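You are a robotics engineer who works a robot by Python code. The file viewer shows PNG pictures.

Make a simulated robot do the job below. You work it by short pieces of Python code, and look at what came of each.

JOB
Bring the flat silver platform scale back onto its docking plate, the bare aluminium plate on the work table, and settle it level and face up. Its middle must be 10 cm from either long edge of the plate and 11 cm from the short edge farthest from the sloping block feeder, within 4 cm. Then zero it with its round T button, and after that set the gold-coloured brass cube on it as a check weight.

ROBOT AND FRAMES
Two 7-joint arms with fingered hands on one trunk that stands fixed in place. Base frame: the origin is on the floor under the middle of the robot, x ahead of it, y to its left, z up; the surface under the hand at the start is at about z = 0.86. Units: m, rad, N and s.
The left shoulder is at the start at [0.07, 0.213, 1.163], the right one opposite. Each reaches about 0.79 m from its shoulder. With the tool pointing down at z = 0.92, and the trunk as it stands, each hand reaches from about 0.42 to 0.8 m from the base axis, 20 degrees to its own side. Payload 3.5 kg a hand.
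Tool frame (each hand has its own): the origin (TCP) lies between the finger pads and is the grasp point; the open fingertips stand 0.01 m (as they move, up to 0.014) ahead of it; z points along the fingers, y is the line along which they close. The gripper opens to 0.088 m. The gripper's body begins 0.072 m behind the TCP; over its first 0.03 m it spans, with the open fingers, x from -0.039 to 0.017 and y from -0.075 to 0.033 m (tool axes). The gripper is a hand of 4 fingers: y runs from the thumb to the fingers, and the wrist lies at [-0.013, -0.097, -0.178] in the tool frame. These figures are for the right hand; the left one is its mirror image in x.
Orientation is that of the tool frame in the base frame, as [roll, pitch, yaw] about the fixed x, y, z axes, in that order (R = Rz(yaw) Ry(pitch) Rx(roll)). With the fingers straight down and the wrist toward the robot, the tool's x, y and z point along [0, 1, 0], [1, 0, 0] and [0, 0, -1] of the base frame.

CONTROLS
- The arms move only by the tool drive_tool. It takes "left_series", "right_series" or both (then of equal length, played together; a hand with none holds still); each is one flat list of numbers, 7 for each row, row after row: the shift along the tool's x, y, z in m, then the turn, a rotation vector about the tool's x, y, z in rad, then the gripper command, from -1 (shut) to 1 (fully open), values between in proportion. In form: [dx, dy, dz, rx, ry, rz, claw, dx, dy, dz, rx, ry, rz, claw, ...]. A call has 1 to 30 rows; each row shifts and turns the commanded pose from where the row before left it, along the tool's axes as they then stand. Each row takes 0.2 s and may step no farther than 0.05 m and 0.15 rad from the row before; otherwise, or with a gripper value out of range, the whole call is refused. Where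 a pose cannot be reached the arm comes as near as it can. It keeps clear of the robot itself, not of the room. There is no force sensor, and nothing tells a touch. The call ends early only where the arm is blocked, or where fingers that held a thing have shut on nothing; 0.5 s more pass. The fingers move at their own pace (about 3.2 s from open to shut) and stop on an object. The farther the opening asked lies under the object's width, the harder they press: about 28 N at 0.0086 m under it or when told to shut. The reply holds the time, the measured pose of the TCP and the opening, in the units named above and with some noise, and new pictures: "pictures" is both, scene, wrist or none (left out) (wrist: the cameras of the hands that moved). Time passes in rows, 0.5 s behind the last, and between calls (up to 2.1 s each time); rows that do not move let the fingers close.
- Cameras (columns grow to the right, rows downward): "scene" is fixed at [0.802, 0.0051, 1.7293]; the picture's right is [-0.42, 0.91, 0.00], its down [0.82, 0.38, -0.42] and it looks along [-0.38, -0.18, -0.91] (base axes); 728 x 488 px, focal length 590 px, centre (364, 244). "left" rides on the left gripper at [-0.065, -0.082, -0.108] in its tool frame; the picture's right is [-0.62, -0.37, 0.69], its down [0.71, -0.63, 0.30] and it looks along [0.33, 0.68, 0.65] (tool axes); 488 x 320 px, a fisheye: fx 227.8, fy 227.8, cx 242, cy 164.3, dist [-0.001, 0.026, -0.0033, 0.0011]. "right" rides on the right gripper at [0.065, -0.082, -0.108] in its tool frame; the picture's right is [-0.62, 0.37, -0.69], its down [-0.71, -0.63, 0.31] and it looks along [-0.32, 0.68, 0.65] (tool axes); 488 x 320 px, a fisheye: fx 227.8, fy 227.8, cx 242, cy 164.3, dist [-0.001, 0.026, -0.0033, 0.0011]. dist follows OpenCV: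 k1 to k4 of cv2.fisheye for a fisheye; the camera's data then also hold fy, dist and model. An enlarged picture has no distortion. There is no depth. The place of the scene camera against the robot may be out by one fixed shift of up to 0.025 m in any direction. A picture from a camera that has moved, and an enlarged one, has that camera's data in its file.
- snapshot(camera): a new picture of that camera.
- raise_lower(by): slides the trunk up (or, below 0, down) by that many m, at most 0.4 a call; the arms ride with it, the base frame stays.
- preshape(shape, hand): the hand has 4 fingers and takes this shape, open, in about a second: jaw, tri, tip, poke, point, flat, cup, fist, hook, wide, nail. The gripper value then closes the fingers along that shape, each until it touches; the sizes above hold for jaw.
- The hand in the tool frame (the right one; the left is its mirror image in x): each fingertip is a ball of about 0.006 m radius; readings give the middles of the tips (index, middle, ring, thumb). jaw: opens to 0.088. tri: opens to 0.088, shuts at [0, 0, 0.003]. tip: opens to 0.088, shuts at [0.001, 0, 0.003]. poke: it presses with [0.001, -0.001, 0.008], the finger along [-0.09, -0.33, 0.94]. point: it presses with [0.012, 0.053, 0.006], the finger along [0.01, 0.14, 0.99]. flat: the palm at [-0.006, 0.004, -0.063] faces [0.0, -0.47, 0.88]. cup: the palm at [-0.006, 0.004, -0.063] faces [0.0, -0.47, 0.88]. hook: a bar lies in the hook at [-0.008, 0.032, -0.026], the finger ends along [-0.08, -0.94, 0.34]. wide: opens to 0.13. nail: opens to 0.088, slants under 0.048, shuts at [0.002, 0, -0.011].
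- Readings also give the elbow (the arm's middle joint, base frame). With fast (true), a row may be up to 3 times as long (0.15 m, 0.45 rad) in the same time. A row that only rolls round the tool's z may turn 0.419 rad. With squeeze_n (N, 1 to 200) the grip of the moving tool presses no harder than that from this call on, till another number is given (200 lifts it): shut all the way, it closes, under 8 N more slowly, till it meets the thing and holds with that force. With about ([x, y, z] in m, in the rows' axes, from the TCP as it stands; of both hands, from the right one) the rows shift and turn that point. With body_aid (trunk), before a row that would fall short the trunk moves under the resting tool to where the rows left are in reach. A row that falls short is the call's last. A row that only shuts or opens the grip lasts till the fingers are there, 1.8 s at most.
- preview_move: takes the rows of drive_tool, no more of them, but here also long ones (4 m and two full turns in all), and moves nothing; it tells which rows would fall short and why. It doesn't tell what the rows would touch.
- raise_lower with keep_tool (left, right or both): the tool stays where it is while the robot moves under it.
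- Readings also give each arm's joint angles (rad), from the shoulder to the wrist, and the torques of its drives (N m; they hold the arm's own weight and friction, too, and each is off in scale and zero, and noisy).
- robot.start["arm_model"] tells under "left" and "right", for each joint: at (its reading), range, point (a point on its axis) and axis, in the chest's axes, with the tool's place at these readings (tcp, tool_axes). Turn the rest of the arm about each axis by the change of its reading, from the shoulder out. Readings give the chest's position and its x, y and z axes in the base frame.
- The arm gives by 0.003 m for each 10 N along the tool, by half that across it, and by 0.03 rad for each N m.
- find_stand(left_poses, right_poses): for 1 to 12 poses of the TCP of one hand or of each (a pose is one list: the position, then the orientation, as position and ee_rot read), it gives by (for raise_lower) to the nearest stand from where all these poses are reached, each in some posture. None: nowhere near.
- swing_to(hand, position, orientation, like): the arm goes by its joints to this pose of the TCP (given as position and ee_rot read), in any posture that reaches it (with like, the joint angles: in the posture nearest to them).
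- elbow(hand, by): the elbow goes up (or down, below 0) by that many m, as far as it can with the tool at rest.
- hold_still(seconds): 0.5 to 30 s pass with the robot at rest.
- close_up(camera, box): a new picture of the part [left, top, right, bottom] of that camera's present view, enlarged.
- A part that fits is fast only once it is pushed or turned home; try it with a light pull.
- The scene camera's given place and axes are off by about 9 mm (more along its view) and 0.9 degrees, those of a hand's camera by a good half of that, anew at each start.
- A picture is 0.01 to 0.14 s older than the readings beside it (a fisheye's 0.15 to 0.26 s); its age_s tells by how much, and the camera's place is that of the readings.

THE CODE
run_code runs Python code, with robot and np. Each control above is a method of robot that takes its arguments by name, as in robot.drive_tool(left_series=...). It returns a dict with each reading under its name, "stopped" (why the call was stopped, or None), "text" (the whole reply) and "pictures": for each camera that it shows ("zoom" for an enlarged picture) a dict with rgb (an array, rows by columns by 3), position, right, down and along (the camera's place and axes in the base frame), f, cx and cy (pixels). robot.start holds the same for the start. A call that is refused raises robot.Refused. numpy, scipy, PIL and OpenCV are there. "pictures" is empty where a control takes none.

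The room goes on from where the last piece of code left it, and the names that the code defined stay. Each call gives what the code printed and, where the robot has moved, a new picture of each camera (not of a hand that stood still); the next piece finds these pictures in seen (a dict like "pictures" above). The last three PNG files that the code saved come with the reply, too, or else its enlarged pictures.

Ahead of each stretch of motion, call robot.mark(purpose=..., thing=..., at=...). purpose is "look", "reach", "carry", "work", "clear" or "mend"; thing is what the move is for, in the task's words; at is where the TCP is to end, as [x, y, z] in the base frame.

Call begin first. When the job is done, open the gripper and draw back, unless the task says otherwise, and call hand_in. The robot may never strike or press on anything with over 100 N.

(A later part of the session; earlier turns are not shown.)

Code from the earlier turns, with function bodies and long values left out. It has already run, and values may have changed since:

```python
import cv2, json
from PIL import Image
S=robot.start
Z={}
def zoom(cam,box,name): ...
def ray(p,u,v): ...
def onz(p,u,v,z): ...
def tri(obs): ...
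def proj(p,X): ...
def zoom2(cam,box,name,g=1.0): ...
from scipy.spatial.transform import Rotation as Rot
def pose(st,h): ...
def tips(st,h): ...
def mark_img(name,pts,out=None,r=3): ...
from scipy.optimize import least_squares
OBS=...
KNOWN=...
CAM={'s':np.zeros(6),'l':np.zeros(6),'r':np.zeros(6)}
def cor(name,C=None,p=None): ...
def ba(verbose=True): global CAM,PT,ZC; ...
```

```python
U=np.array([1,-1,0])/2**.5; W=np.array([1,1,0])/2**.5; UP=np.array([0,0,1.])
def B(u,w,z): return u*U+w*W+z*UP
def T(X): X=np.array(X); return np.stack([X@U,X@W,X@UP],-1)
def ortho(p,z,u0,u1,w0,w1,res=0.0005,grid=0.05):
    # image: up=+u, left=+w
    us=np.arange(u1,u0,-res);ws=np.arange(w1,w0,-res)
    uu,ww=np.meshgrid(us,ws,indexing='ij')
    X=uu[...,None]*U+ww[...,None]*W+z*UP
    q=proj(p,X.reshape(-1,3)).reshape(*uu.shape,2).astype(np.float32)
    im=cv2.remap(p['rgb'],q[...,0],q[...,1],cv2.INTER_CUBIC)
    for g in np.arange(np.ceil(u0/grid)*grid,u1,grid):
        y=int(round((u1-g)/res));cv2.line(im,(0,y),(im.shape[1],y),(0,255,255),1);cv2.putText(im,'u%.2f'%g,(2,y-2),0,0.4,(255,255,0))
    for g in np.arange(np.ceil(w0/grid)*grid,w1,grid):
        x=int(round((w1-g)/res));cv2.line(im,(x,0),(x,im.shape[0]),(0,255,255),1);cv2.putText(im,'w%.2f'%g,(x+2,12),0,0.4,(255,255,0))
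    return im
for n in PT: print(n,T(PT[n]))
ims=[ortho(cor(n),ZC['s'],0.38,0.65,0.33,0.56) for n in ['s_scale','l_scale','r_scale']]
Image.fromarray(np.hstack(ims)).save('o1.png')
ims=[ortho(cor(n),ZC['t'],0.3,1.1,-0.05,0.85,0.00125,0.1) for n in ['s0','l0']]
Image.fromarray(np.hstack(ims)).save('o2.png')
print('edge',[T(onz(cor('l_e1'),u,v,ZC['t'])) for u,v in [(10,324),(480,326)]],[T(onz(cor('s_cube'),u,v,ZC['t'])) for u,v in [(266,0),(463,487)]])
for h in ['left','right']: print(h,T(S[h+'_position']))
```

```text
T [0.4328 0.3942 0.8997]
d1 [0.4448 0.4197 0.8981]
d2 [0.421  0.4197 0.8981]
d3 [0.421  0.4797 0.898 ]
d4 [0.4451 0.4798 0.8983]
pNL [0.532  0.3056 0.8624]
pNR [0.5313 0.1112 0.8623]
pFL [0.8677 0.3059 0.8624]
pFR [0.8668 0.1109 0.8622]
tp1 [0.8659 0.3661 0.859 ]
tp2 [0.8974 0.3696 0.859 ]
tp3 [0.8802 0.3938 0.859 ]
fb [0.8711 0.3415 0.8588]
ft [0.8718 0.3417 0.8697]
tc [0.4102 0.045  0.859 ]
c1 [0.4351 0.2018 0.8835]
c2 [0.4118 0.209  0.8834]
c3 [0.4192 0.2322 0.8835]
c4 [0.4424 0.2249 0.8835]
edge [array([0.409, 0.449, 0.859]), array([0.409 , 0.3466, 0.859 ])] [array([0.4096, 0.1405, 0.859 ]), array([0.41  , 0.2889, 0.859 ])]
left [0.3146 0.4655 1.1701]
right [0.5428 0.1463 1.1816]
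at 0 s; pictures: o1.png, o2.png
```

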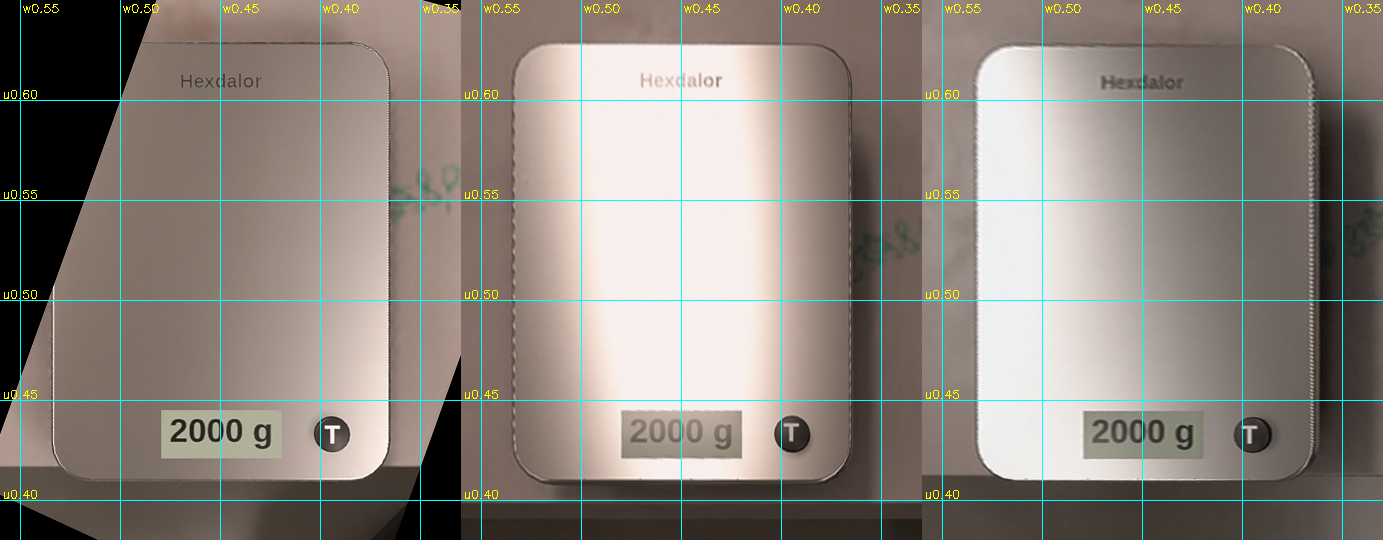

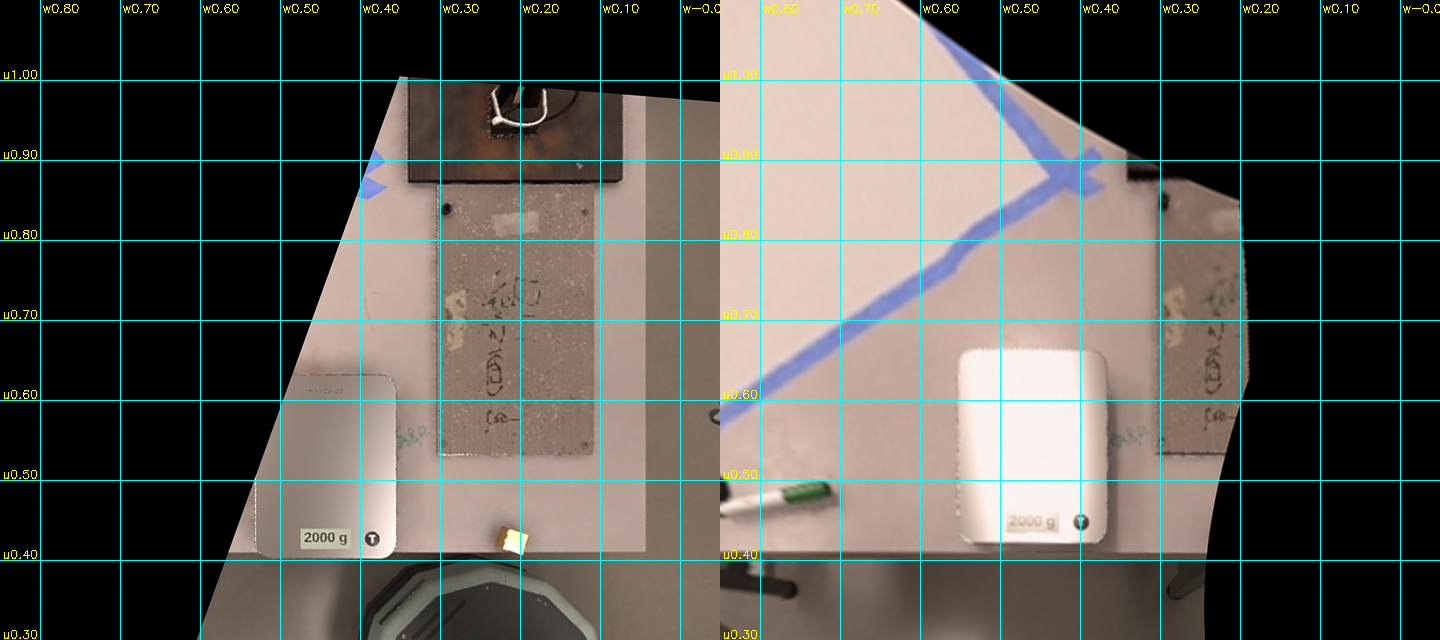

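```python
AM=S['arm_model']
def fk(h,q,chest=None,allp=False):
    m=AM[h];R=np.eye(3);t=np.zeros(3);pts=[]
    for a,p,q0,qi in zip(m['axis'],m['point'],m['at'],q):
        a=np.array(a)/np.linalg.norm(a);p=np.array(p)
        pts.append(R@p+t)
        Ri=Rot.from_rotvec(a*(qi-q0)).as_matrix()
        t=R@(p-Ri@p)+t;R=R@Ri
    C=np.array(S['chest axes']).T;c=np.array(S['chest position'] if chest is None else chest)
    P=C@(R@np.array(m['tcp'])+t)+c;RR=C@R@np.array(m['tool_axes']).T
    return (P,RR,np.array(pts)@C.T+c) if allp else (P,RR)
print(fk('left',S['left_joint angles']))
def ik(h,P,R,q0,chest=None):
    rg=np.array(AM[h]['range']);q0=np.clip(q0,rg[:,0]+.02,rg[:,1]-.02)
    def f(q):
        p,r=fk(h,q,chest);return np.r_[(p-P)*10,Rot.from_matrix(r.T@R).as_rotvec()*2,0.01*(q-q0)]
    s=least_squares(f,q0,bounds=(rg[:,0],rg[:,1]));return s.x,np.linalg.norm(s.fun[:3])/10,np.linalg.norm(s.fun[3:6])/2
def side_R(dirh,pitch):
    d=np.array(dirh,float);d/=np.linalg.norm(d);a=np.radians(pitch)
    z=d*np.cos(a)-UP*np.sin(a);y=-UP*np.cos(a)-d*np.sin(a)
    return np.stack([np.cross(y,z),y,z],1)
def pl(P,R): return [float(v) for v in list(P)+list(Rot.from_matrix(R).as_euler('xyz'))]
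D=B(0.123,-0.2415,0.004)
for pit in (10,20,30):
    RL=side_R(U,pit);RR=side_R(W,pit)
    gl=B(0.435,0.515,0.896);gr=B(0.609,0.39,0.896)
    Ls=[gl-0.09*U,gl,gl+D,gl+D-0.07*U];Rs=[gr-0.08*W,gr,gr+D,gr+D-0.07*W]
    print(pit,robot.find_stand(left_poses=[pl(p,RL) for p in Ls],right_poses=[pl(p,RR) for p in Rs])['text'])
    for h,Ps,R in (('left',Ls,RL),('right',Rs,RR)):
        q=np.array(S[h+'_joint angles']);p0,R0=pose(S,h)
        rv=Rot.from_matrix(R0.T@R).as_rotvec()
        for s in np.linspace(0,1,10): q,_,_=ik(h,p0+(Ps[0]-p0)*s,R0@Rot.from_rotvec(rv*s).as_matrix(),q)
        for P in Ps:
            q,e1,e2=ik(h,P,R,q);print('  ',h,q,round(e1,4),round(e2,3))
```

```text
(array([0.5475, 0.1076, 1.1717]), array([[ 0.0009,  1.    ,  0.0012],
       [ 1.    , -0.0009,  0.    ],
       [ 0.    ,  0.0012, -1.    ]]))
10 by: -0.1
   left [1.5042 0.7915 1.3241 1.6299 0.5276 0.0802 1.5632] 0.0 0.0
   left [ 1.4951  0.477   1.3372  1.251   0.5445 -0.0149  1.5833] 0.0 0.0
   left [ 1.4475 -0.1397  1.4119  1.0835  0.6801  0.329   1.8766] 0.0 0.0
   left [1.4548 0.0867 1.4133 1.521  0.7258 0.5095 2.0039] 0.0 0.0
   right [ 1.5839  0.8233  1.1724  1.3523  0.4439 -0.2304  1.4559] 0.0 0.0
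   right [ 1.5443  0.5369  1.1846  1.0211  0.4488 -0.314   1.506 ] 0.0 0.0
   right [ 1.6143  0.9981  1.0184  0.9535  0.4251 -0.7411  1.1858] 0.0 0.0
   right [ 1.6702  1.1502  0.9594  1.0129  0.457  -0.7961  1.0795] 0.0 0.0
20 by: -0.1
   left [1.5954 0.6891 1.3123 1.5511 0.7543 0.0219 1.6481] 0.0 0.0
   left [ 1.5789  0.3563  1.2963  1.1142  0.7491 -0.1124  1.6282] 0.0 0.0
   left [ 1.5426 -0.2887  1.3557  0.8512  0.8604  0.0978  1.9429] 0.0 0.0
   left [ 1.5619 -0.0227  1.3906  1.3848  0.9112  0.3027  2.1268] 0.0 0.0
   right [ 1.6661  0.7209  1.1429  1.2754  0.657  -0.263   1.4832] 0.0 0.0
   right [ 1.6161  0.4064  1.1133  0.8791  0.6421 -0.4047  1.5169] 0.0 0.0
   right [ 1.7117  0.9038  0.9321  0.9097  0.6277 -0.7121  1.1423] 0.0 0.0
   right [ 1.784   1.0682  0.8752  0.9974  0.6667 -0.7291  1.0261] 0.0 0.0
30 by: None
   left [ 1.6619  0.5574  1.2941  1.4193  0.9552 -0.0716  1.6853] 0.0 0.0
   left [ 1.6442  0.1796  1.2013  0.8814  0.9189 -0.2828  1.6245] 0.0 0.0
   left [ 1.6099 -0.4014  1.2448  0.6718  0.9499 -0.142   1.9682] 0.0083 0.046
   left [ 1.6576 -0.1575  1.326   1.1887  1.0259  0.0466  2.1612] 0.0 0.0
   right [ 1.7187  0.5806  1.1053  1.1363  0.8544 -0.3343  1.4792] 0.0 0.0
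   right [ 1.6568  0.2029  0.9178  0.6286  0.757  -0.6203  1.5484] 0.0 0.0
   right [ 1.7854  0.7689  0.7716  0.8403  0.728  -0.7453  1.171 ] 0.0 0.0
   right [ 1.8784  0.9482  0.7193  0.9721  0.7618 -0.7147  1.0584] 0.0 0.0
at 0 s; pictures: scene
```

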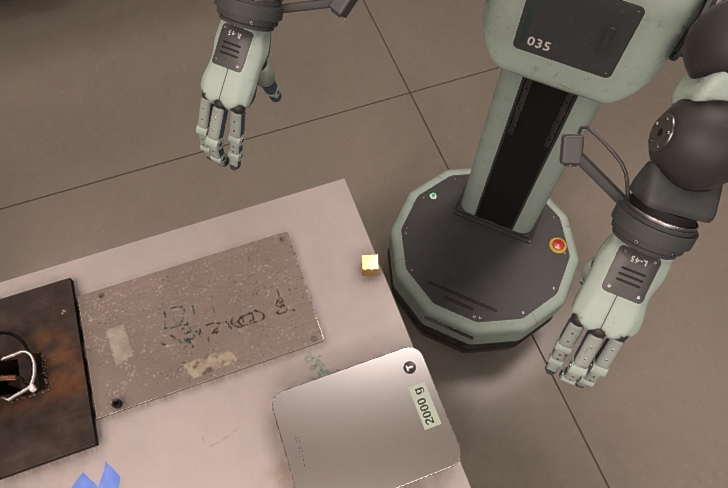

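```python
def rows_from(p0,R0,poses):
    out=[];p,R=p0,R0
    for P,RR,g in poses:
        out+=list(R.T@(P-p))+list(Rot.from_matrix(R.T@RR).as_rotvec())+[g];p,R=P,RR
    return [float(v) for v in out]
for pit in (15,20):
    RL=side_R(U,pit);RR=side_R(W,pit)
    Ls=[gl-0.09*U,gl,gl+D,gl+D-0.07*U];Rs=[gr-0.08*W,gr,gr+D,gr+D-0.07*W]
    for p in Ls: print('L',robot.find_stand(left_poses=[pl(p,RL)])['text'])
    for p in Rs: print('R',robot.find_stand(right_poses=[pl(p,RR)])['text'])
    try:
        r=robot.preview_move(left_series=rows_from(*pose(S,'left'),[(p,RL,0) for p in Ls]),right_series=rows_from(*pose(S,'right'),[(p,RR,0) for p in Rs]))
        print(r['text'])
    except robot.Refused as e: print(e)
zoom2('right',[170,110,400,310],'r_hand',0.7);mark_img('r_hand',tips(S,'right'))
zoom2('left',[90,110,320,310],'l_hand',0.7);mark_img('l_hand',tips(S,'left'))
```

```text
L by: 0.0
L by: -0.1
L by: -0.1
L by: 0.0
R by: -0.1
R by: -0.1
R by: -0.1
R by: -0.1
every row is in reach
left fingertips at the last pose, as now bent (base frame): [[0.534, -0.139, 0.853], [0.524, -0.15, 0.852], [0.512, -0.158, 0.853], [0.547, -0.16, 0.949]]
right fingertips at the last pose, as now bent (base frame): [[0.568, -0.473, 0.853], [0.559, -0.463, 0.852], [0.547, -0.455, 0.853], [0.582, -0.452, 0.949]]
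L by: 0.0
L by: -0.1
L by: -0.1
L by: 0.0
R by: -0.1
R by: -0.1
R by: -0.1
R by: -0.1
every row is in reach
left fingertips at the last pose, as now bent (base frame): [[0.531, -0.136, 0.854], [0.521, -0.147, 0.853], [0.509, -0.155, 0.854], [0.55, -0.163, 0.948]]
right fingertips at the last pose, as now bent (base frame): [[0.565, -0.476, 0.854], [0.556, -0.466, 0.853], [0.544, -0.458, 0.854], [0.585, -0.449, 0.948]]
at 0 s; pictures: scene, r_hand.png, l_hand.png
```

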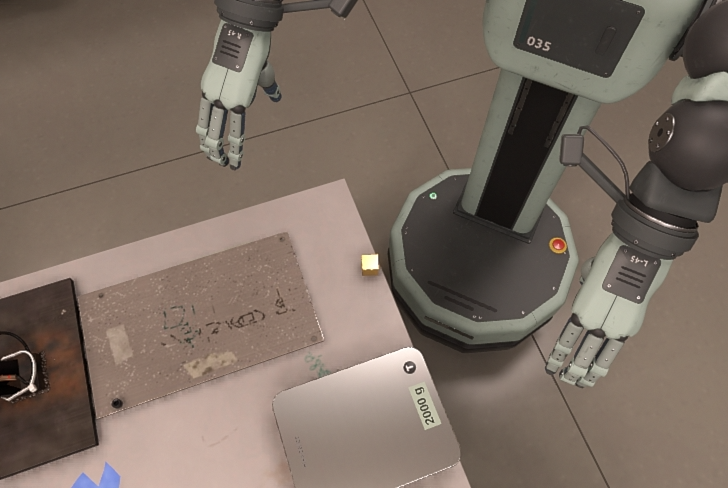

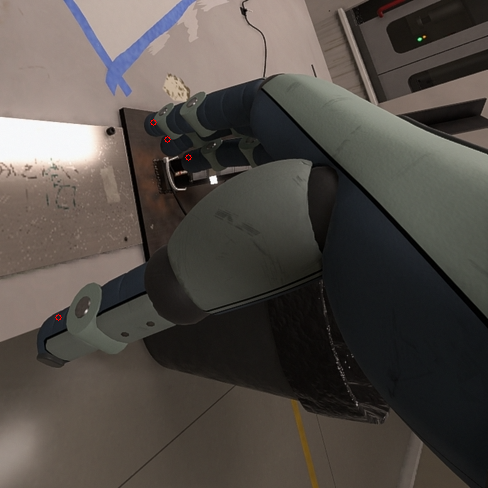

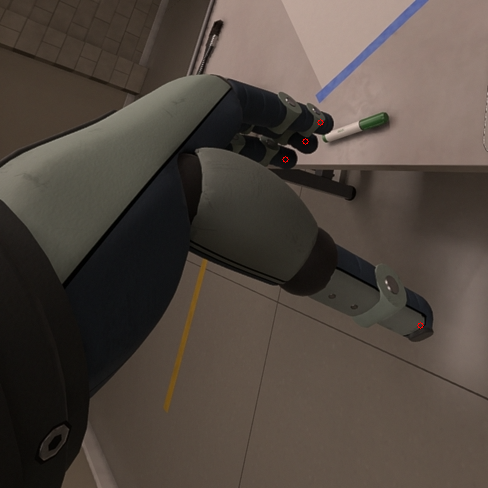

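```python
ST=S
CMD={h:[*pose(S,h),1.0] for h in ('left','right')}
def gv(w): return float(np.clip(w/0.088*2-1,-1,1))
def prof(n,a=0.25):
    t=(np.arange(n)+0.5)/n;v=np.minimum(1,np.minimum(t,1-t)/a);v=np.sin(v*np.pi/2);s=np.cumsum(v);return s/s[-1]
def seg(a,b,n,ctrl=None,acc=0.25):
    p0,R0,g0=a;p1,R1,g1=b;rv=Rot.from_matrix(R0.T@R1).as_rotvec();out=[]
    for s in prof(n,acc):
        P=[p0]+list(ctrl or [])+[p1]
        while len(P)>1: P=[x*(1-s)+y*s for x,y in zip(P,P[1:])]
        out.append((P[0],R0@Rot.from_rotvec(rv*s).as_matrix(),g0+(g1-g0)*s))
    return out
def show(st):
    print('t',st.get('clock'),'stopped',st['stopped'],'chest',st.get('chest position'))
    for h in ('left','right'):
        p,R=pose(st,h)
        print(h,'uwz',T(p),'err',T(p-CMD[h][0]),'rot err',Rot.from_matrix(CMD[h][1].T@R).as_rotvec(),'w',st[h+'_gripper_width'])
        print('   q',st[h+'_joint angles'],'tau',st[h+'_joint torques'],'elbow',st[h+'_elbow'])
        print('   tips',st[h+'_fingertips'])
def go(left=None,right=None,preview=False,**kw):
    global ST
    a={}
    for h,ps in (('left',left),('right',right)):
        if ps: a[h+'_series']=rows_from(CMD[h][0],CMD[h][1],ps)
    if preview:
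        for k,v in a.items():
            v=np.array(v).reshape(-1,7);print(k,len(v),'max step',np.linalg.norm(v[:,:3],axis=1).max(),np.linalg.norm(v[:,3:6],axis=1).max())
        r=robot.preview_move(**a);print(r['text']);return r
    ST=robot.drive_tool(**a,**kw)
    for h,ps in (('left',left),('right',right)):
        if ps: CMD[h]=list(ps[-1])
    show(ST);return ST
RL=side_R(U,18);RR=side_R(W,18)
pL=B(0.335,0.515,0.905);pR=B(0.609,0.29,0.925)
L=seg(CMD['left'],(pL,RL,gv(0.028)),22,acc=0.2);Rr=seg(CMD['right'],(pR,RR,gv(0.028)),22,ctrl=[B(0.59,0.19,1.02)],acc=0.2)
r=go(L,Rr,preview=True)
if r['text'].startswith('every row'):
    robot.mark(purpose='reach',thing='platform scale',at=[float(v) for v in gr])
    go(L,Rr)
    print(ST['text'][:300])
```

```text
left_series 22 max step 0.014362540812236643 0.13336288672967567
right_series 22 max step 0.017602492546424535 0.1334331450400984
every row is in reach
left fingertips at the last pose, as now bent (base frame): [[0.595, 0.141, 0.859], [0.585, 0.131, 0.857], [0.573, 0.123, 0.858], [0.612, 0.117, 0.953]]
right fingertips at the last pose, as now bent (base frame): [[0.629, -0.239, 0.879], [0.62, -0.228, 0.878], [0.608, -0.22, 0.879], [0.646, -0.214, 0.974]]
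t 5.5 stopped None chest [0.0043, -0.0007, 1.1623]
left uwz [0.3328 0.5158 0.9062] err [-0.0022  0.0008  0.0012] rot err [-0.001  -0.0011  0.0028] w 0.03
   q [1.63, 0.763, 1.285, 1.651, 0.712, 0.042, 1.662] tau [13.94, 0.54, 6.45, -0.05, -0.8, 0.03, 0.03] elbow [0.3021, 0.3949, 1.1699]
   tips [[-0.0044, 0.0192, 0.0027], [0.009, 0.0203, 0.0032], [0.0231, 0.0207, 0.0006], [0.0002, -0.0206, 0.0021]]
right uwz [0.6089 0.2886 0.9262] err [-0.0001 -0.0014  0.0012] rot err [-0.004  -0.0007  0.0008] w 0.0296
   q [1.777, 0.836, 1.096, 1.435, 0.649, -0.257, 1.515] tau [13.87, -1.06, 6.44, -1.27, -0.82, 0.03, -0.08] elbow [0.283, -0.4175, 1.1959]
   tips [[0.0047, 0.0182, 0.003], [-0.0099, 0.02, 0.0028], [-0.023, 0.0203, -0.0001], [0.0004, -0.0201, 0.0019]]
clock: 5.5
left_position: [0.6, 0.1294, 0.9062]
left_ee_rot: [-1.886, 0.003, -2.356]
left_gripper_width: 0.03
left_shape: jaw
left_fingertips: [[-0.0044, 0.0192, 0.0027], [0.009, 0.0203, 0.0032], [0.0231, 0.0207, 0.0006], [0.0002, -0.0206, 0.0021]]
left_joint angles: [1.63, 0.763, 1.285, 1.651, 0.71
at 6 s; pictures: scene, right, left
```

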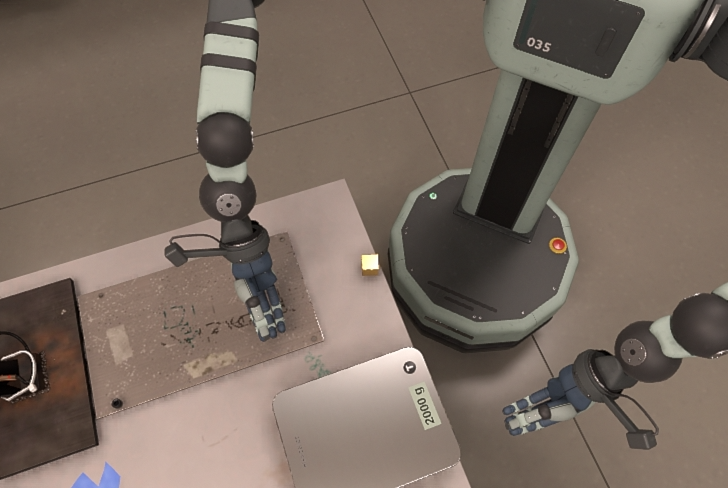

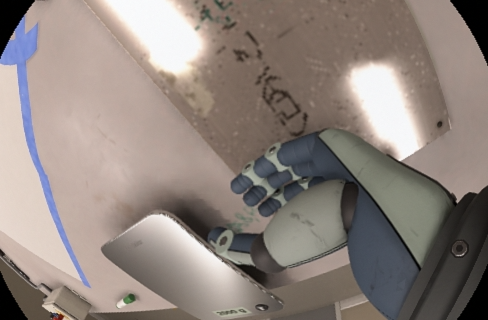

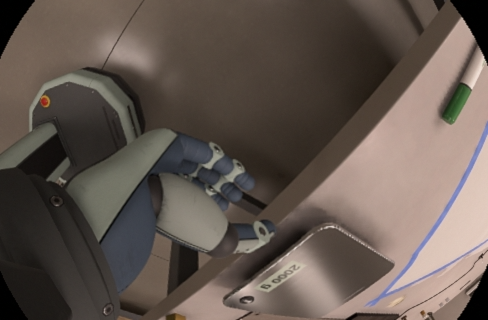

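```python
ST1=ST
for k in ('scene','left','right'): Z[k[0]+'1']=seen[k]
zoom2('left',[215,195,405,320],'l1_sc',0.6)
zoom2('right',[90,180,300,320],'r1_sc',0.6)
zoom2('left',[265,200,355,280],'l1_c',0.5)
for n in ['l1_sc','r1_sc','l1_c']:
    Image.open(n+'.png').resize((976,976),Image.LANCZOS).save(n+'.png')
```

```text
at 6 s; pictures: l1_sc.png, r1_sc.png, l1_c.png
```

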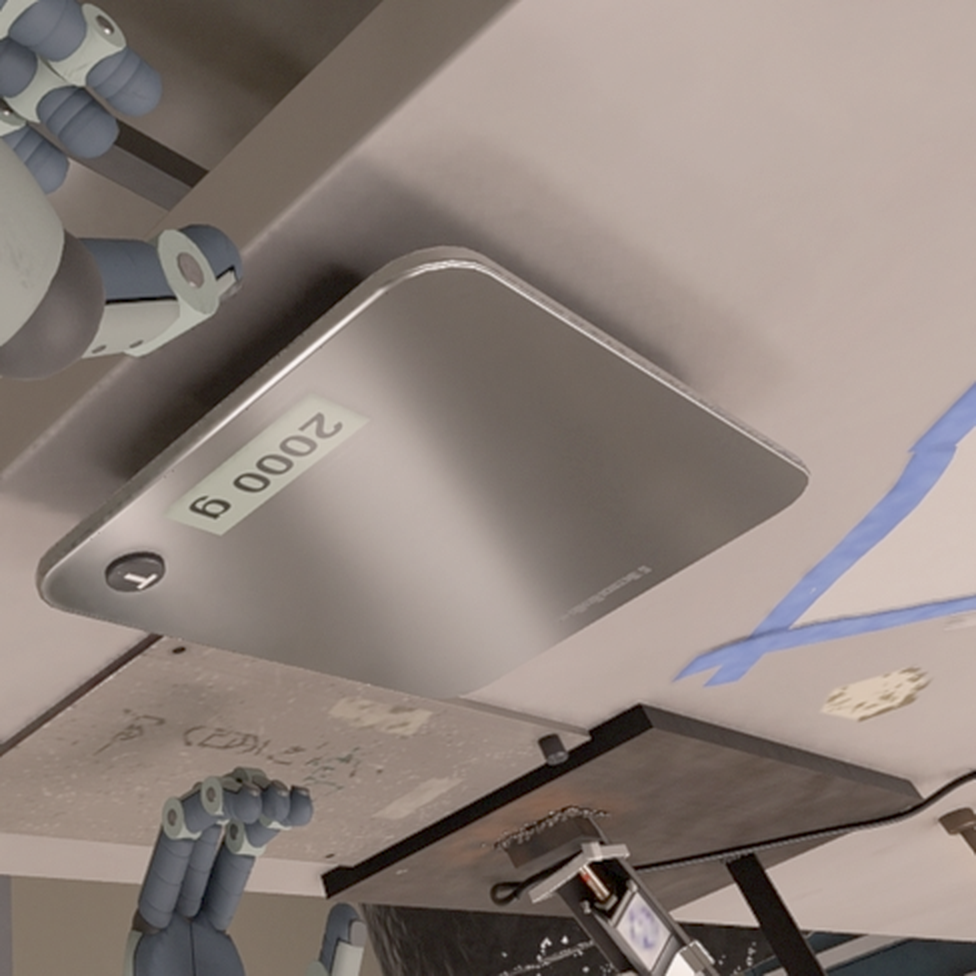

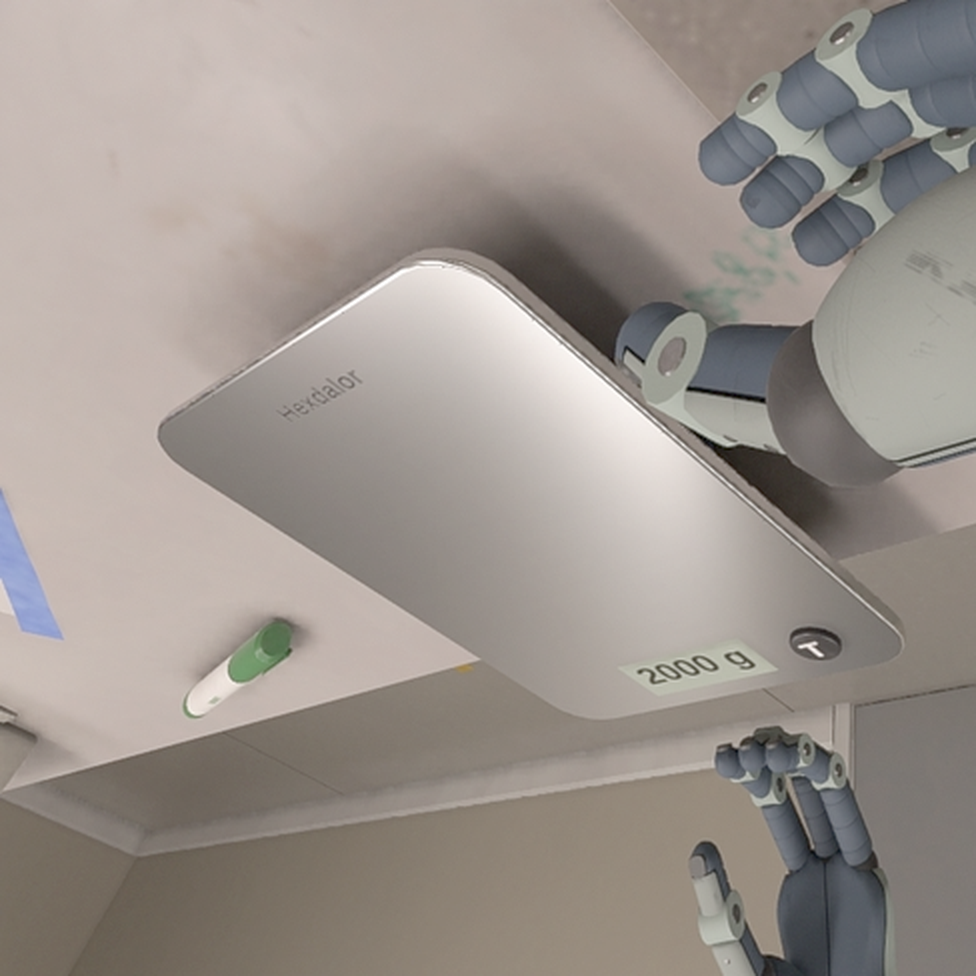

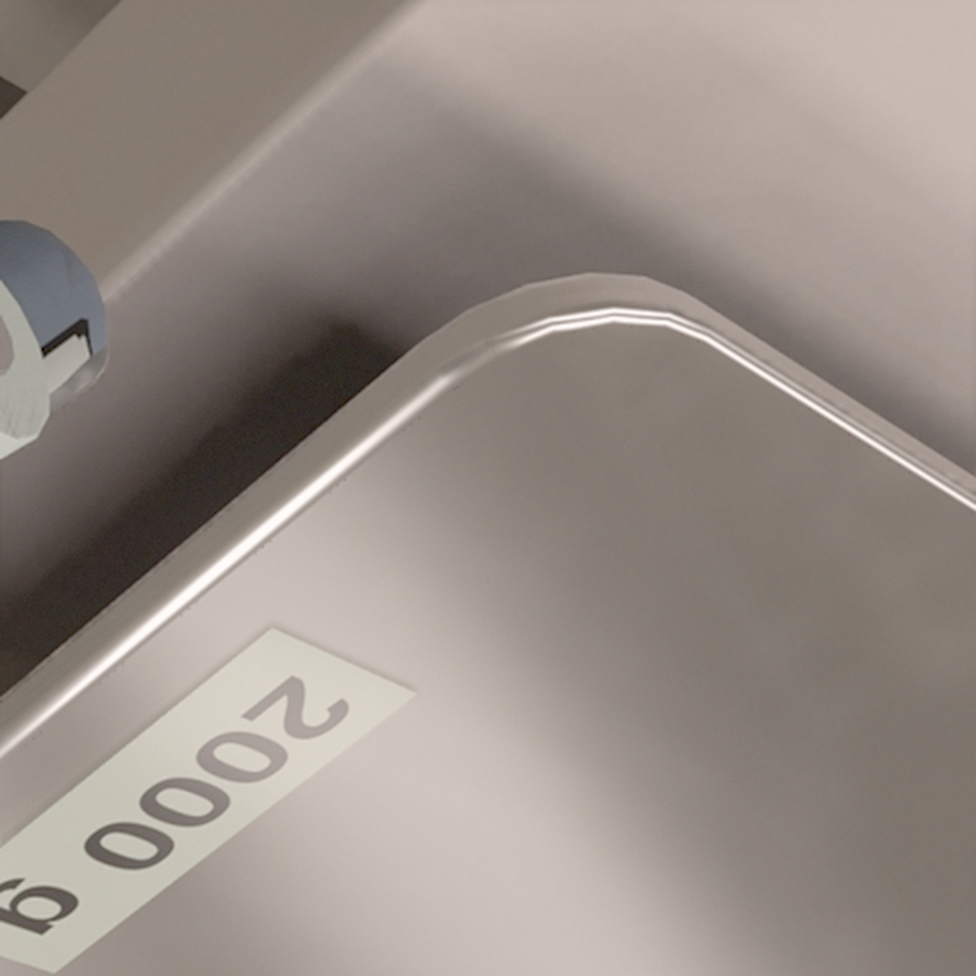

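```python
def add(n,*o):
    for x in o: OBS[n][1].append(x)
add('T',('l1_sc',67.5,286.5),('r1_sc',407.3,322.5))
add('d1',('l1_sc',110.3,267.5),('r1_sc',389,335.5))
add('d2',('l1_sc',82,257.5),('r1_sc',369.5,319.3))
add('d3',('l1_c',135.5,313.5),('r1_sc',328.5,347.5))
add('d4',('l1_c',208.3,346),('r1_sc',308.5,333))
add('tp1',('l1_sc',336.5,340.5));add('tp2',('l1_sc',351.5,343));add('fb',('l1_sc',320,351.5));add('ft',('l1_sc',326.5,364))
add('pNL',('l1_sc',83,317.5)) if False else None
ba(False);print(CAM,ZC)
for n in PT: print(n,T(PT[n]))
print('foot corner',T(onz(cor('l1_c'),172,162,ZC['t'])),T(onz(cor('l1_c'),0,300,ZC['t'])),T(onz(cor('r1_sc'),258,117,ZC['t'])),T(onz(cor('r1_sc'),418,262,ZC['t'])))
zoom2('left',[240,215,330,300],'l1_f',0.5)
zoom2('right',[150,190,230,260],'r1_f',0.5)
ims=[]
for n in ['l1_f','r1_f']:
    a=cv2.GaussianBlur(Z[n]['rgb'].astype(float),(0,0),1.0)/255
    ims.append((np.clip(a*5,0,1)**0.6*255).astype(np.uint8))
Image.fromarray(np.hstack(ims)).save('foot.png')
ims=[ortho(cor(n),ZC['s'],0.38,0.65,0.33,0.56) for n in ['s_scale','l1_sc','r1_sc']]
Image.fromarray(np.hstack(ims)).save('o1.png')
ims=[ortho(cor(n),ZC['t'],0.38,0.65,0.33,0.56) for n in ['l1_sc','r1_sc']]
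Image.fromarray(((np.hstack(ims)/255)**0.5*255).astype(np.uint8)).save('o2.png')
```

```text
{'s': array([-0.0049,  0.0016,  0.0114,  0.0141,  0.0021, -0.0051]), 'l': array([-0.0009, -0.0002, -0.0103,  0.0068, -0.0001, -0.0026]), 'r': array([-0.0008, -0.0031,  0.0041, -0.0068, -0.0021,  0.0036])} {'c': np.float64(0.8847371613232713), 'p': np.float64(0.8629892109656927), 's': np.float64(0.9004435308963454), 't': np.float64(0.8596806521727527)}
T [0.4339 0.3962 0.9018]
d1 [0.4458 0.4213 0.9008]
d2 [0.4224 0.4217 0.9003]
d3 [0.4223 0.4815 0.9004]
d4 [0.4464 0.4816 0.9004]
pNL [0.533  0.3078 0.8631]
pNR [0.5317 0.1131 0.8629]
pFL [0.8686 0.3069 0.8631]
pFR [0.867  0.112  0.8629]
tp1 [0.8672 0.3672 0.8597]
tp2 [0.8987 0.3705 0.8597]
tp3 [0.8816 0.3947 0.8597]
fb [0.8721 0.3425 0.8596]
ft [0.8725 0.3425 0.871 ]
tc [0.4101 0.0471 0.8597]
c1 [0.4356 0.2041 0.8848]
c2 [0.4123 0.2113 0.8847]
c3 [0.4197 0.2345 0.8847]
c4 [0.4429 0.2271 0.8847]
foot corner [0.4418 0.4958 0.8597] [0.4383 0.4334 0.8597] [0.6057 0.3894 0.8597] [0.431  0.3905 0.8597]
at 6 s; pictures: foot.png, o1.png, o2.png
```

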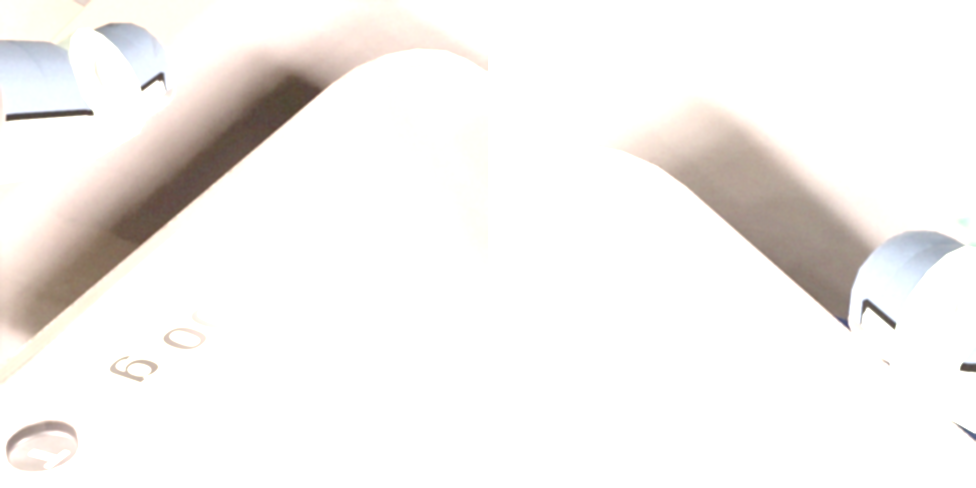

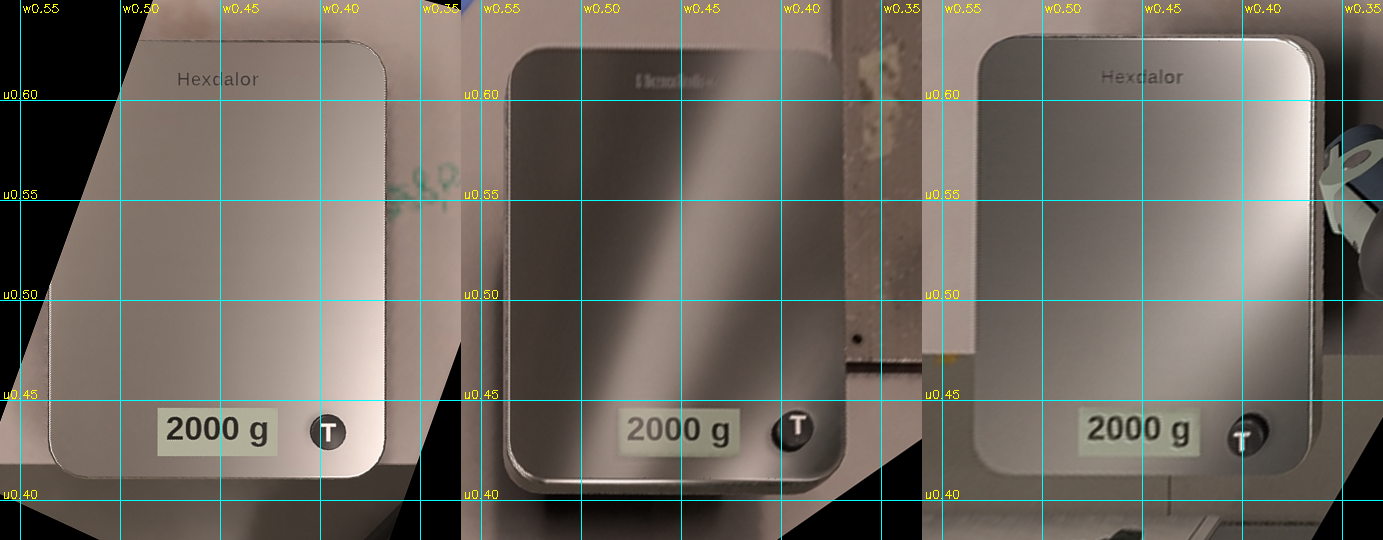

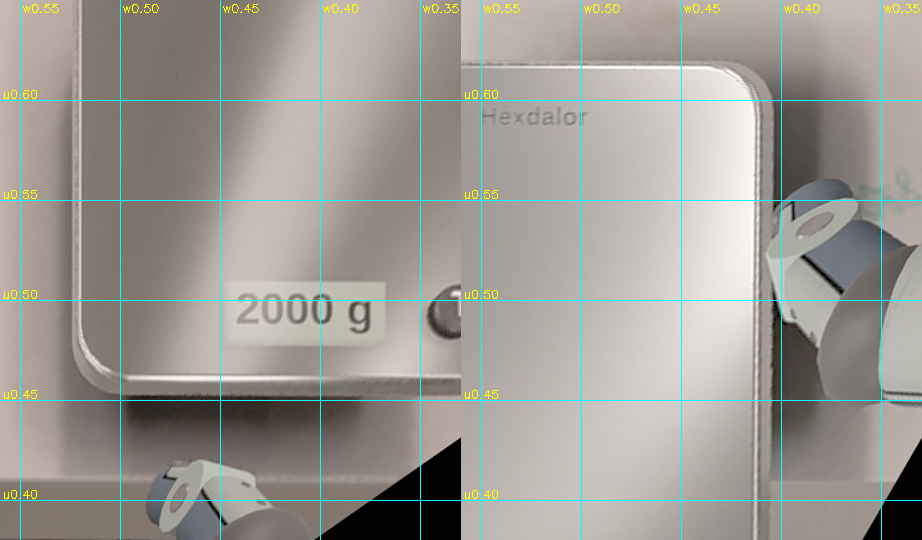

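```python
def boxof(cam,pts,m):
    q=proj(cor(cam[0]+'x',p=seen[cam]),pts);a=q.min(0)-m;b=q.max(0)+m
    H,Wd=seen[cam]['rgb'].shape[:2]
    return [int(max(0,a[0])),int(max(0,a[1])),int(min(Wd,b[0])),int(min(H,b[1]))],q
print(boxof('right',tips(ST,'left'),10),boxof('left',tips(ST,'right'),10))
def toolplane(p,st,h,x,res=0.00025):
    P,R=pose(st,h)
    zs=np.arange(-0.12,0.03,res);ys=np.arange(-0.06,0.07,res)
    yy,zz=np.meshgrid(ys,zs,indexing='ij')
    X=P+np.stack([np.full_like(yy,x),yy,zz],-1)@R.T
    q=proj(p,X.reshape(-1,3)).reshape(*yy.shape,2).astype(np.float32)
    im=cv2.remap(p['rgb'],q[...,0],q[...,1],cv2.INTER_CUBIC);im=((im/255)**0.6*255).astype(np.uint8)
    for g in np.arange(-0.12,0.03,0.02):
        c=int(round((g+0.12)/res));cv2.line(im,(c,0),(c,im.shape[0]),(0,255,255),1);cv2.putText(im,'z%.2f'%g,(c+2,12),0,0.4,(255,255,0))
    for g in np.arange(-0.06,0.07,0.02):
        c=int(round((g+0.06)/res));cv2.line(im,(0,c),(im.shape[1],c),(0,255,255),1);cv2.putText(im,'y%.2f'%g,(2,c-2),0,0.4,(255,255,0))
    for t in st[h+'_fingertips']: cv2.circle(im,(int((t[2]+0.12)/res),int((t[1]+0.06)/res)),24,(255,0,0),1)
    return im
zoom2('right',[195,115,365,280],'r1_h');zoom2('left',[125,115,295,280],'l1_h')
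Image.fromarray(np.vstack([np.hstack([toolplane(cor('r1_sc'),ST,'left',0.009),toolplane(cor('l1_sc'),ST,'right',-0.009)]),
  np.hstack([toolplane(cor('l1_h'),ST,'left',-0.007),toolplane(cor('r1_h'),ST,'right',0.007)])])).save('prof.png')
zoom2('scene',[215,265,320,350],'s1_rh');zoom2('scene',[490,370,595,450],'s1_lh')
ims=[]
for n,h in (('s1_rh','right'),('s1_lh','left')):
    im=Z[n]['rgb'].copy()
    for u,v in proj(cor(n),tips(ST,h)): cv2.circle(im,(int(u),int(v)),int(Z[n]['f']*0.006/0.85),(255,0,0),1)
    ims.append(im)
Image.fromarray(np.hstack(ims)).save('sh.png')
Image.open('prof.png').save('prof2.png')
```

```text
([226, 318, 263, 320], array([[241.2294, 329.5293],
       [246.6546, 328.3117],
       [253.3156, 328.1438],
       [236.3435, 345.6872]])) ([260, 328, 299, 320], array([[282.4091, 339.3342],
       [276.7695, 338.5634],
       [270.9388, 339.1705],
       [289.7052, 354.9559]]))
at 6 s; pictures: s1_lh.png, sh.png, prof2.png
```

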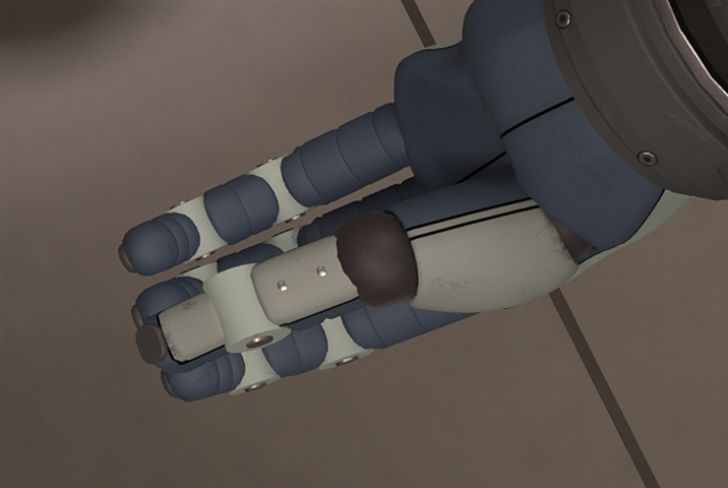

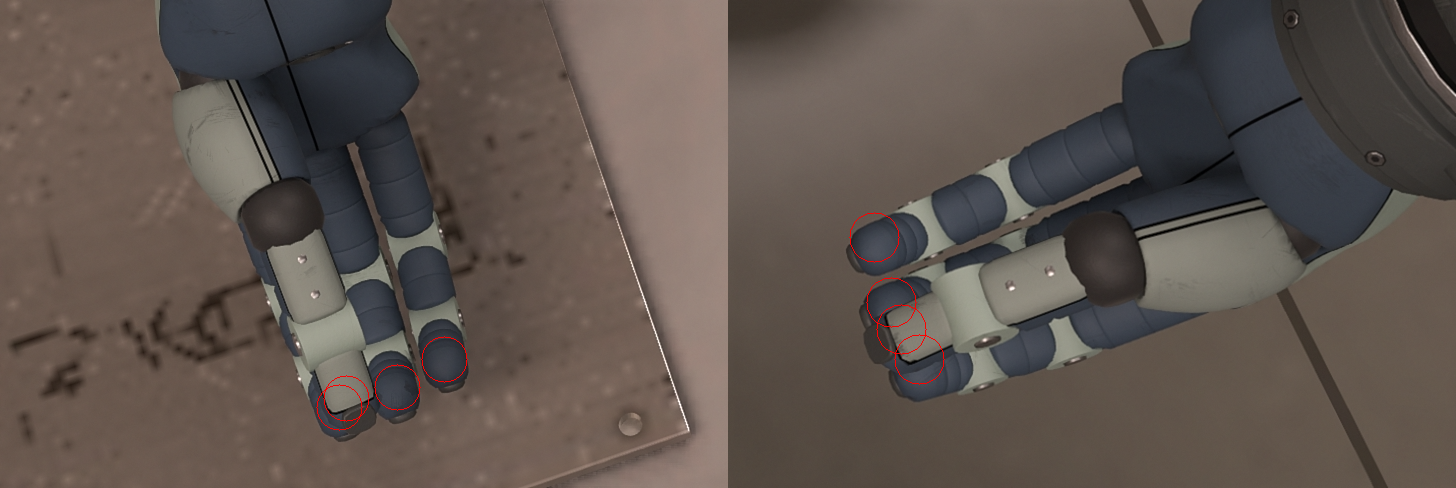

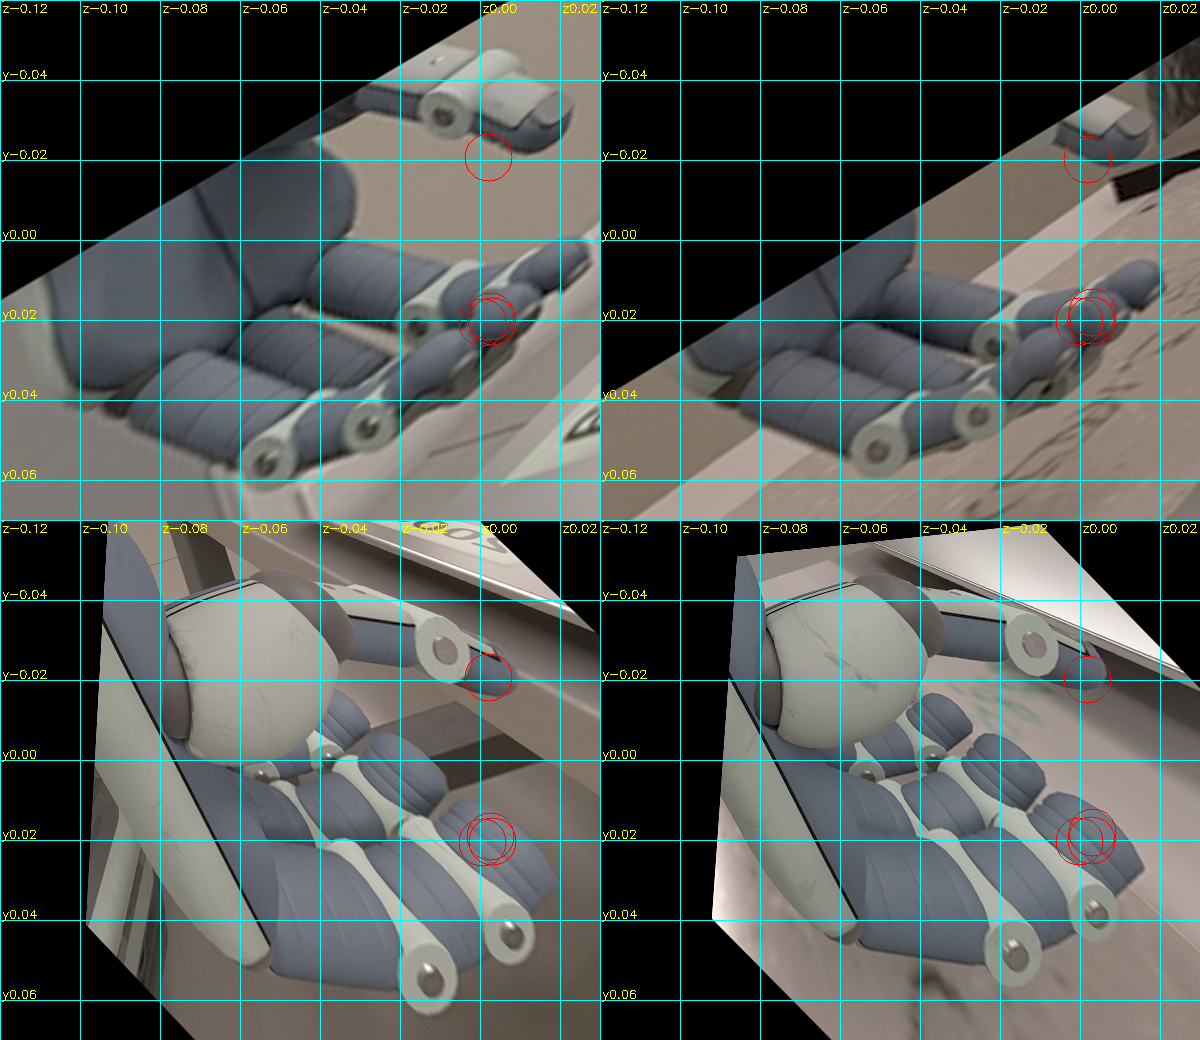

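```python
def tp2px(n,h,x,col,row):
    P,R=pose(ST,h);X=P+R@np.array([x,row*0.00025-0.06,col*0.00025-0.12]);return proj(cor(n),X)[0]
def intool(h,X): P,R=pose(ST,h);return R.T@(X-P)
J={}
for nm,s,l,rr in [('PIP',(344,360),(430,458.5),(414,433)),('DIP',(255,386),(512,414.5),(495,393.5)),('TH',(259,342),(445,131),(434,127))]:
    ql=tp2px('l1_h','left',-0.007,*l);qr=tp2px('r1_h','right',0.007,*rr);J[nm]=(s,ql,qr)
    X,e=tri([(cor('s1_lh'),*s),(cor('l1_h'),*ql)]);print(nm,intool('left',X),e,ql,qr)
for x in (0.03,0.033,0.036):
  for n,h,x0,pts in (('r1_sc','left',0.009,[(266,464),(368,427)]),('l1_sc','right',-0.009,[(279,451),(378,415)])):
    P,R=pose(ST,h);o_=[]
    for c in pts:
        o,d=ray(cor(n),*tp2px(n,h,x0,*c));o=R.T@(o-P);d=R.T@d;xx=x*np.sign(x0);o_.append(o+d*(xx-o[0])/d[0])
    print('ring',h,o_)
zoom2('right',[215,295,285,320],'r1_lh',0.6);zoom2('left',[240,290,320,320],'l1_rh',0.6)
zoom2('right',[200,235,290,300],'r1_b',0.4)
```

```text
PIP [-0.016   0.034  -0.0274] [0.0001 0.0001] [282.9374 103.4713] [199.7279 105.317 ]
DIP [-0.0144  0.0277 -0.0071] [0.0003 0.0003] [337.2644 142.8796] [140.0699 146.6933]
TH [-0.0093 -0.0297 -0.0131] [0.0003 0.0003] [394.7433 308.0722] [ 80.0548 330.7335]
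ring left [array([ 0.03  ,  0.0358, -0.0292]), array([ 0.03  ,  0.0272, -0.0055])]
ring right [array([-0.03  ,  0.0383, -0.0322]), array([-0.03  ,  0.0299, -0.0089])]
ring left [array([ 0.033 ,  0.0329, -0.0257]), array([ 0.033 ,  0.0244, -0.0023])]
ring right [array([-0.033 ,  0.0363, -0.0296]), array([-0.033 ,  0.0279, -0.0066])]
ring left [array([ 0.036 ,  0.03  , -0.0222]), array([0.036 , 0.0216, 0.0009])]
ring right [array([-0.036 ,  0.0342, -0.027 ]), array([-0.036 ,  0.0259, -0.0042])]
at 6 s; pictures: r1_lh.png, l1_rh.png, r1_b.png
```

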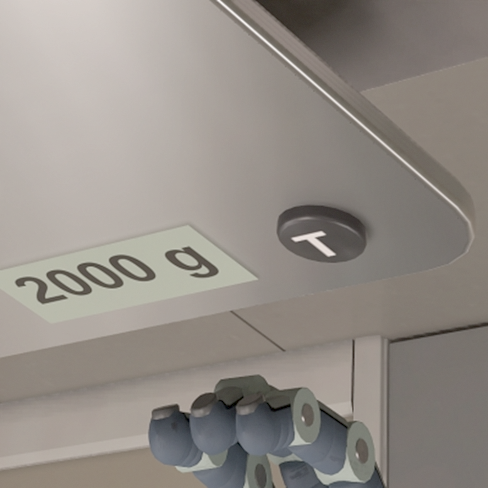

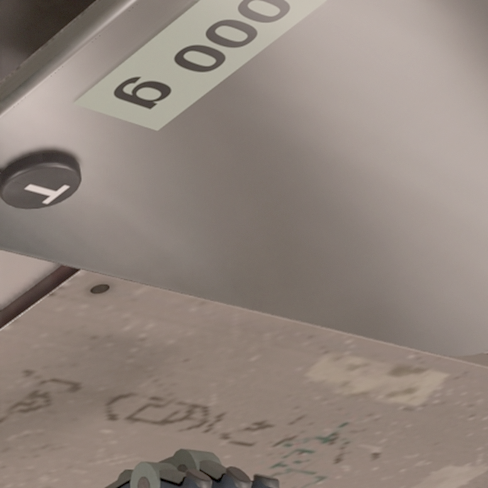

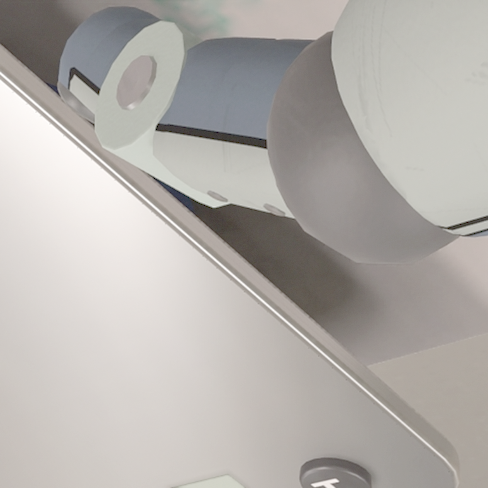

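```python
X=onz(cor('r1_b'),178,195,ZC['t']);print(T(X),T(onz(cor('r1_b'),193,212,ZC['t'])),T(onz(cor('r1_b'),187,200,ZC['t'])))
q=proj(cor('r1'),X)[0];print(q)
acc=[]
for i in range(6):
    p=zoom2('right',[int(q[0])-22,int(q[1])-22,int(q[0])+22,int(q[1])+22],'r1_bb');acc.append(p['rgb'].astype(float))
a=np.mean(acc,0)/255
Image.fromarray((np.clip(a*2.5,0,1)**0.6*255).astype(np.uint8)).resize((976,976),Image.LANCZOS).save('r1_bb.png')
acc=[]
for i in range(6):
    p=zoom2('left',[235,225,315,300],'l1_bb');acc.append(p['rgb'].astype(float))
a=np.mean(acc,0)/255
Image.fromarray((np.clip(a*2.5,0,1)**0.6*255).astype(np.uint8)).resize((976,976),Image.LANCZOS).save('l1_bb.png')
```

```text
[0.4982 0.4031 0.8597] [0.4907 0.4042 0.8597] [0.4954 0.4023 0.8597]
[232.2526 262.1822]
at 6 s; pictures: r1_bb.png, l1_bb.png
```

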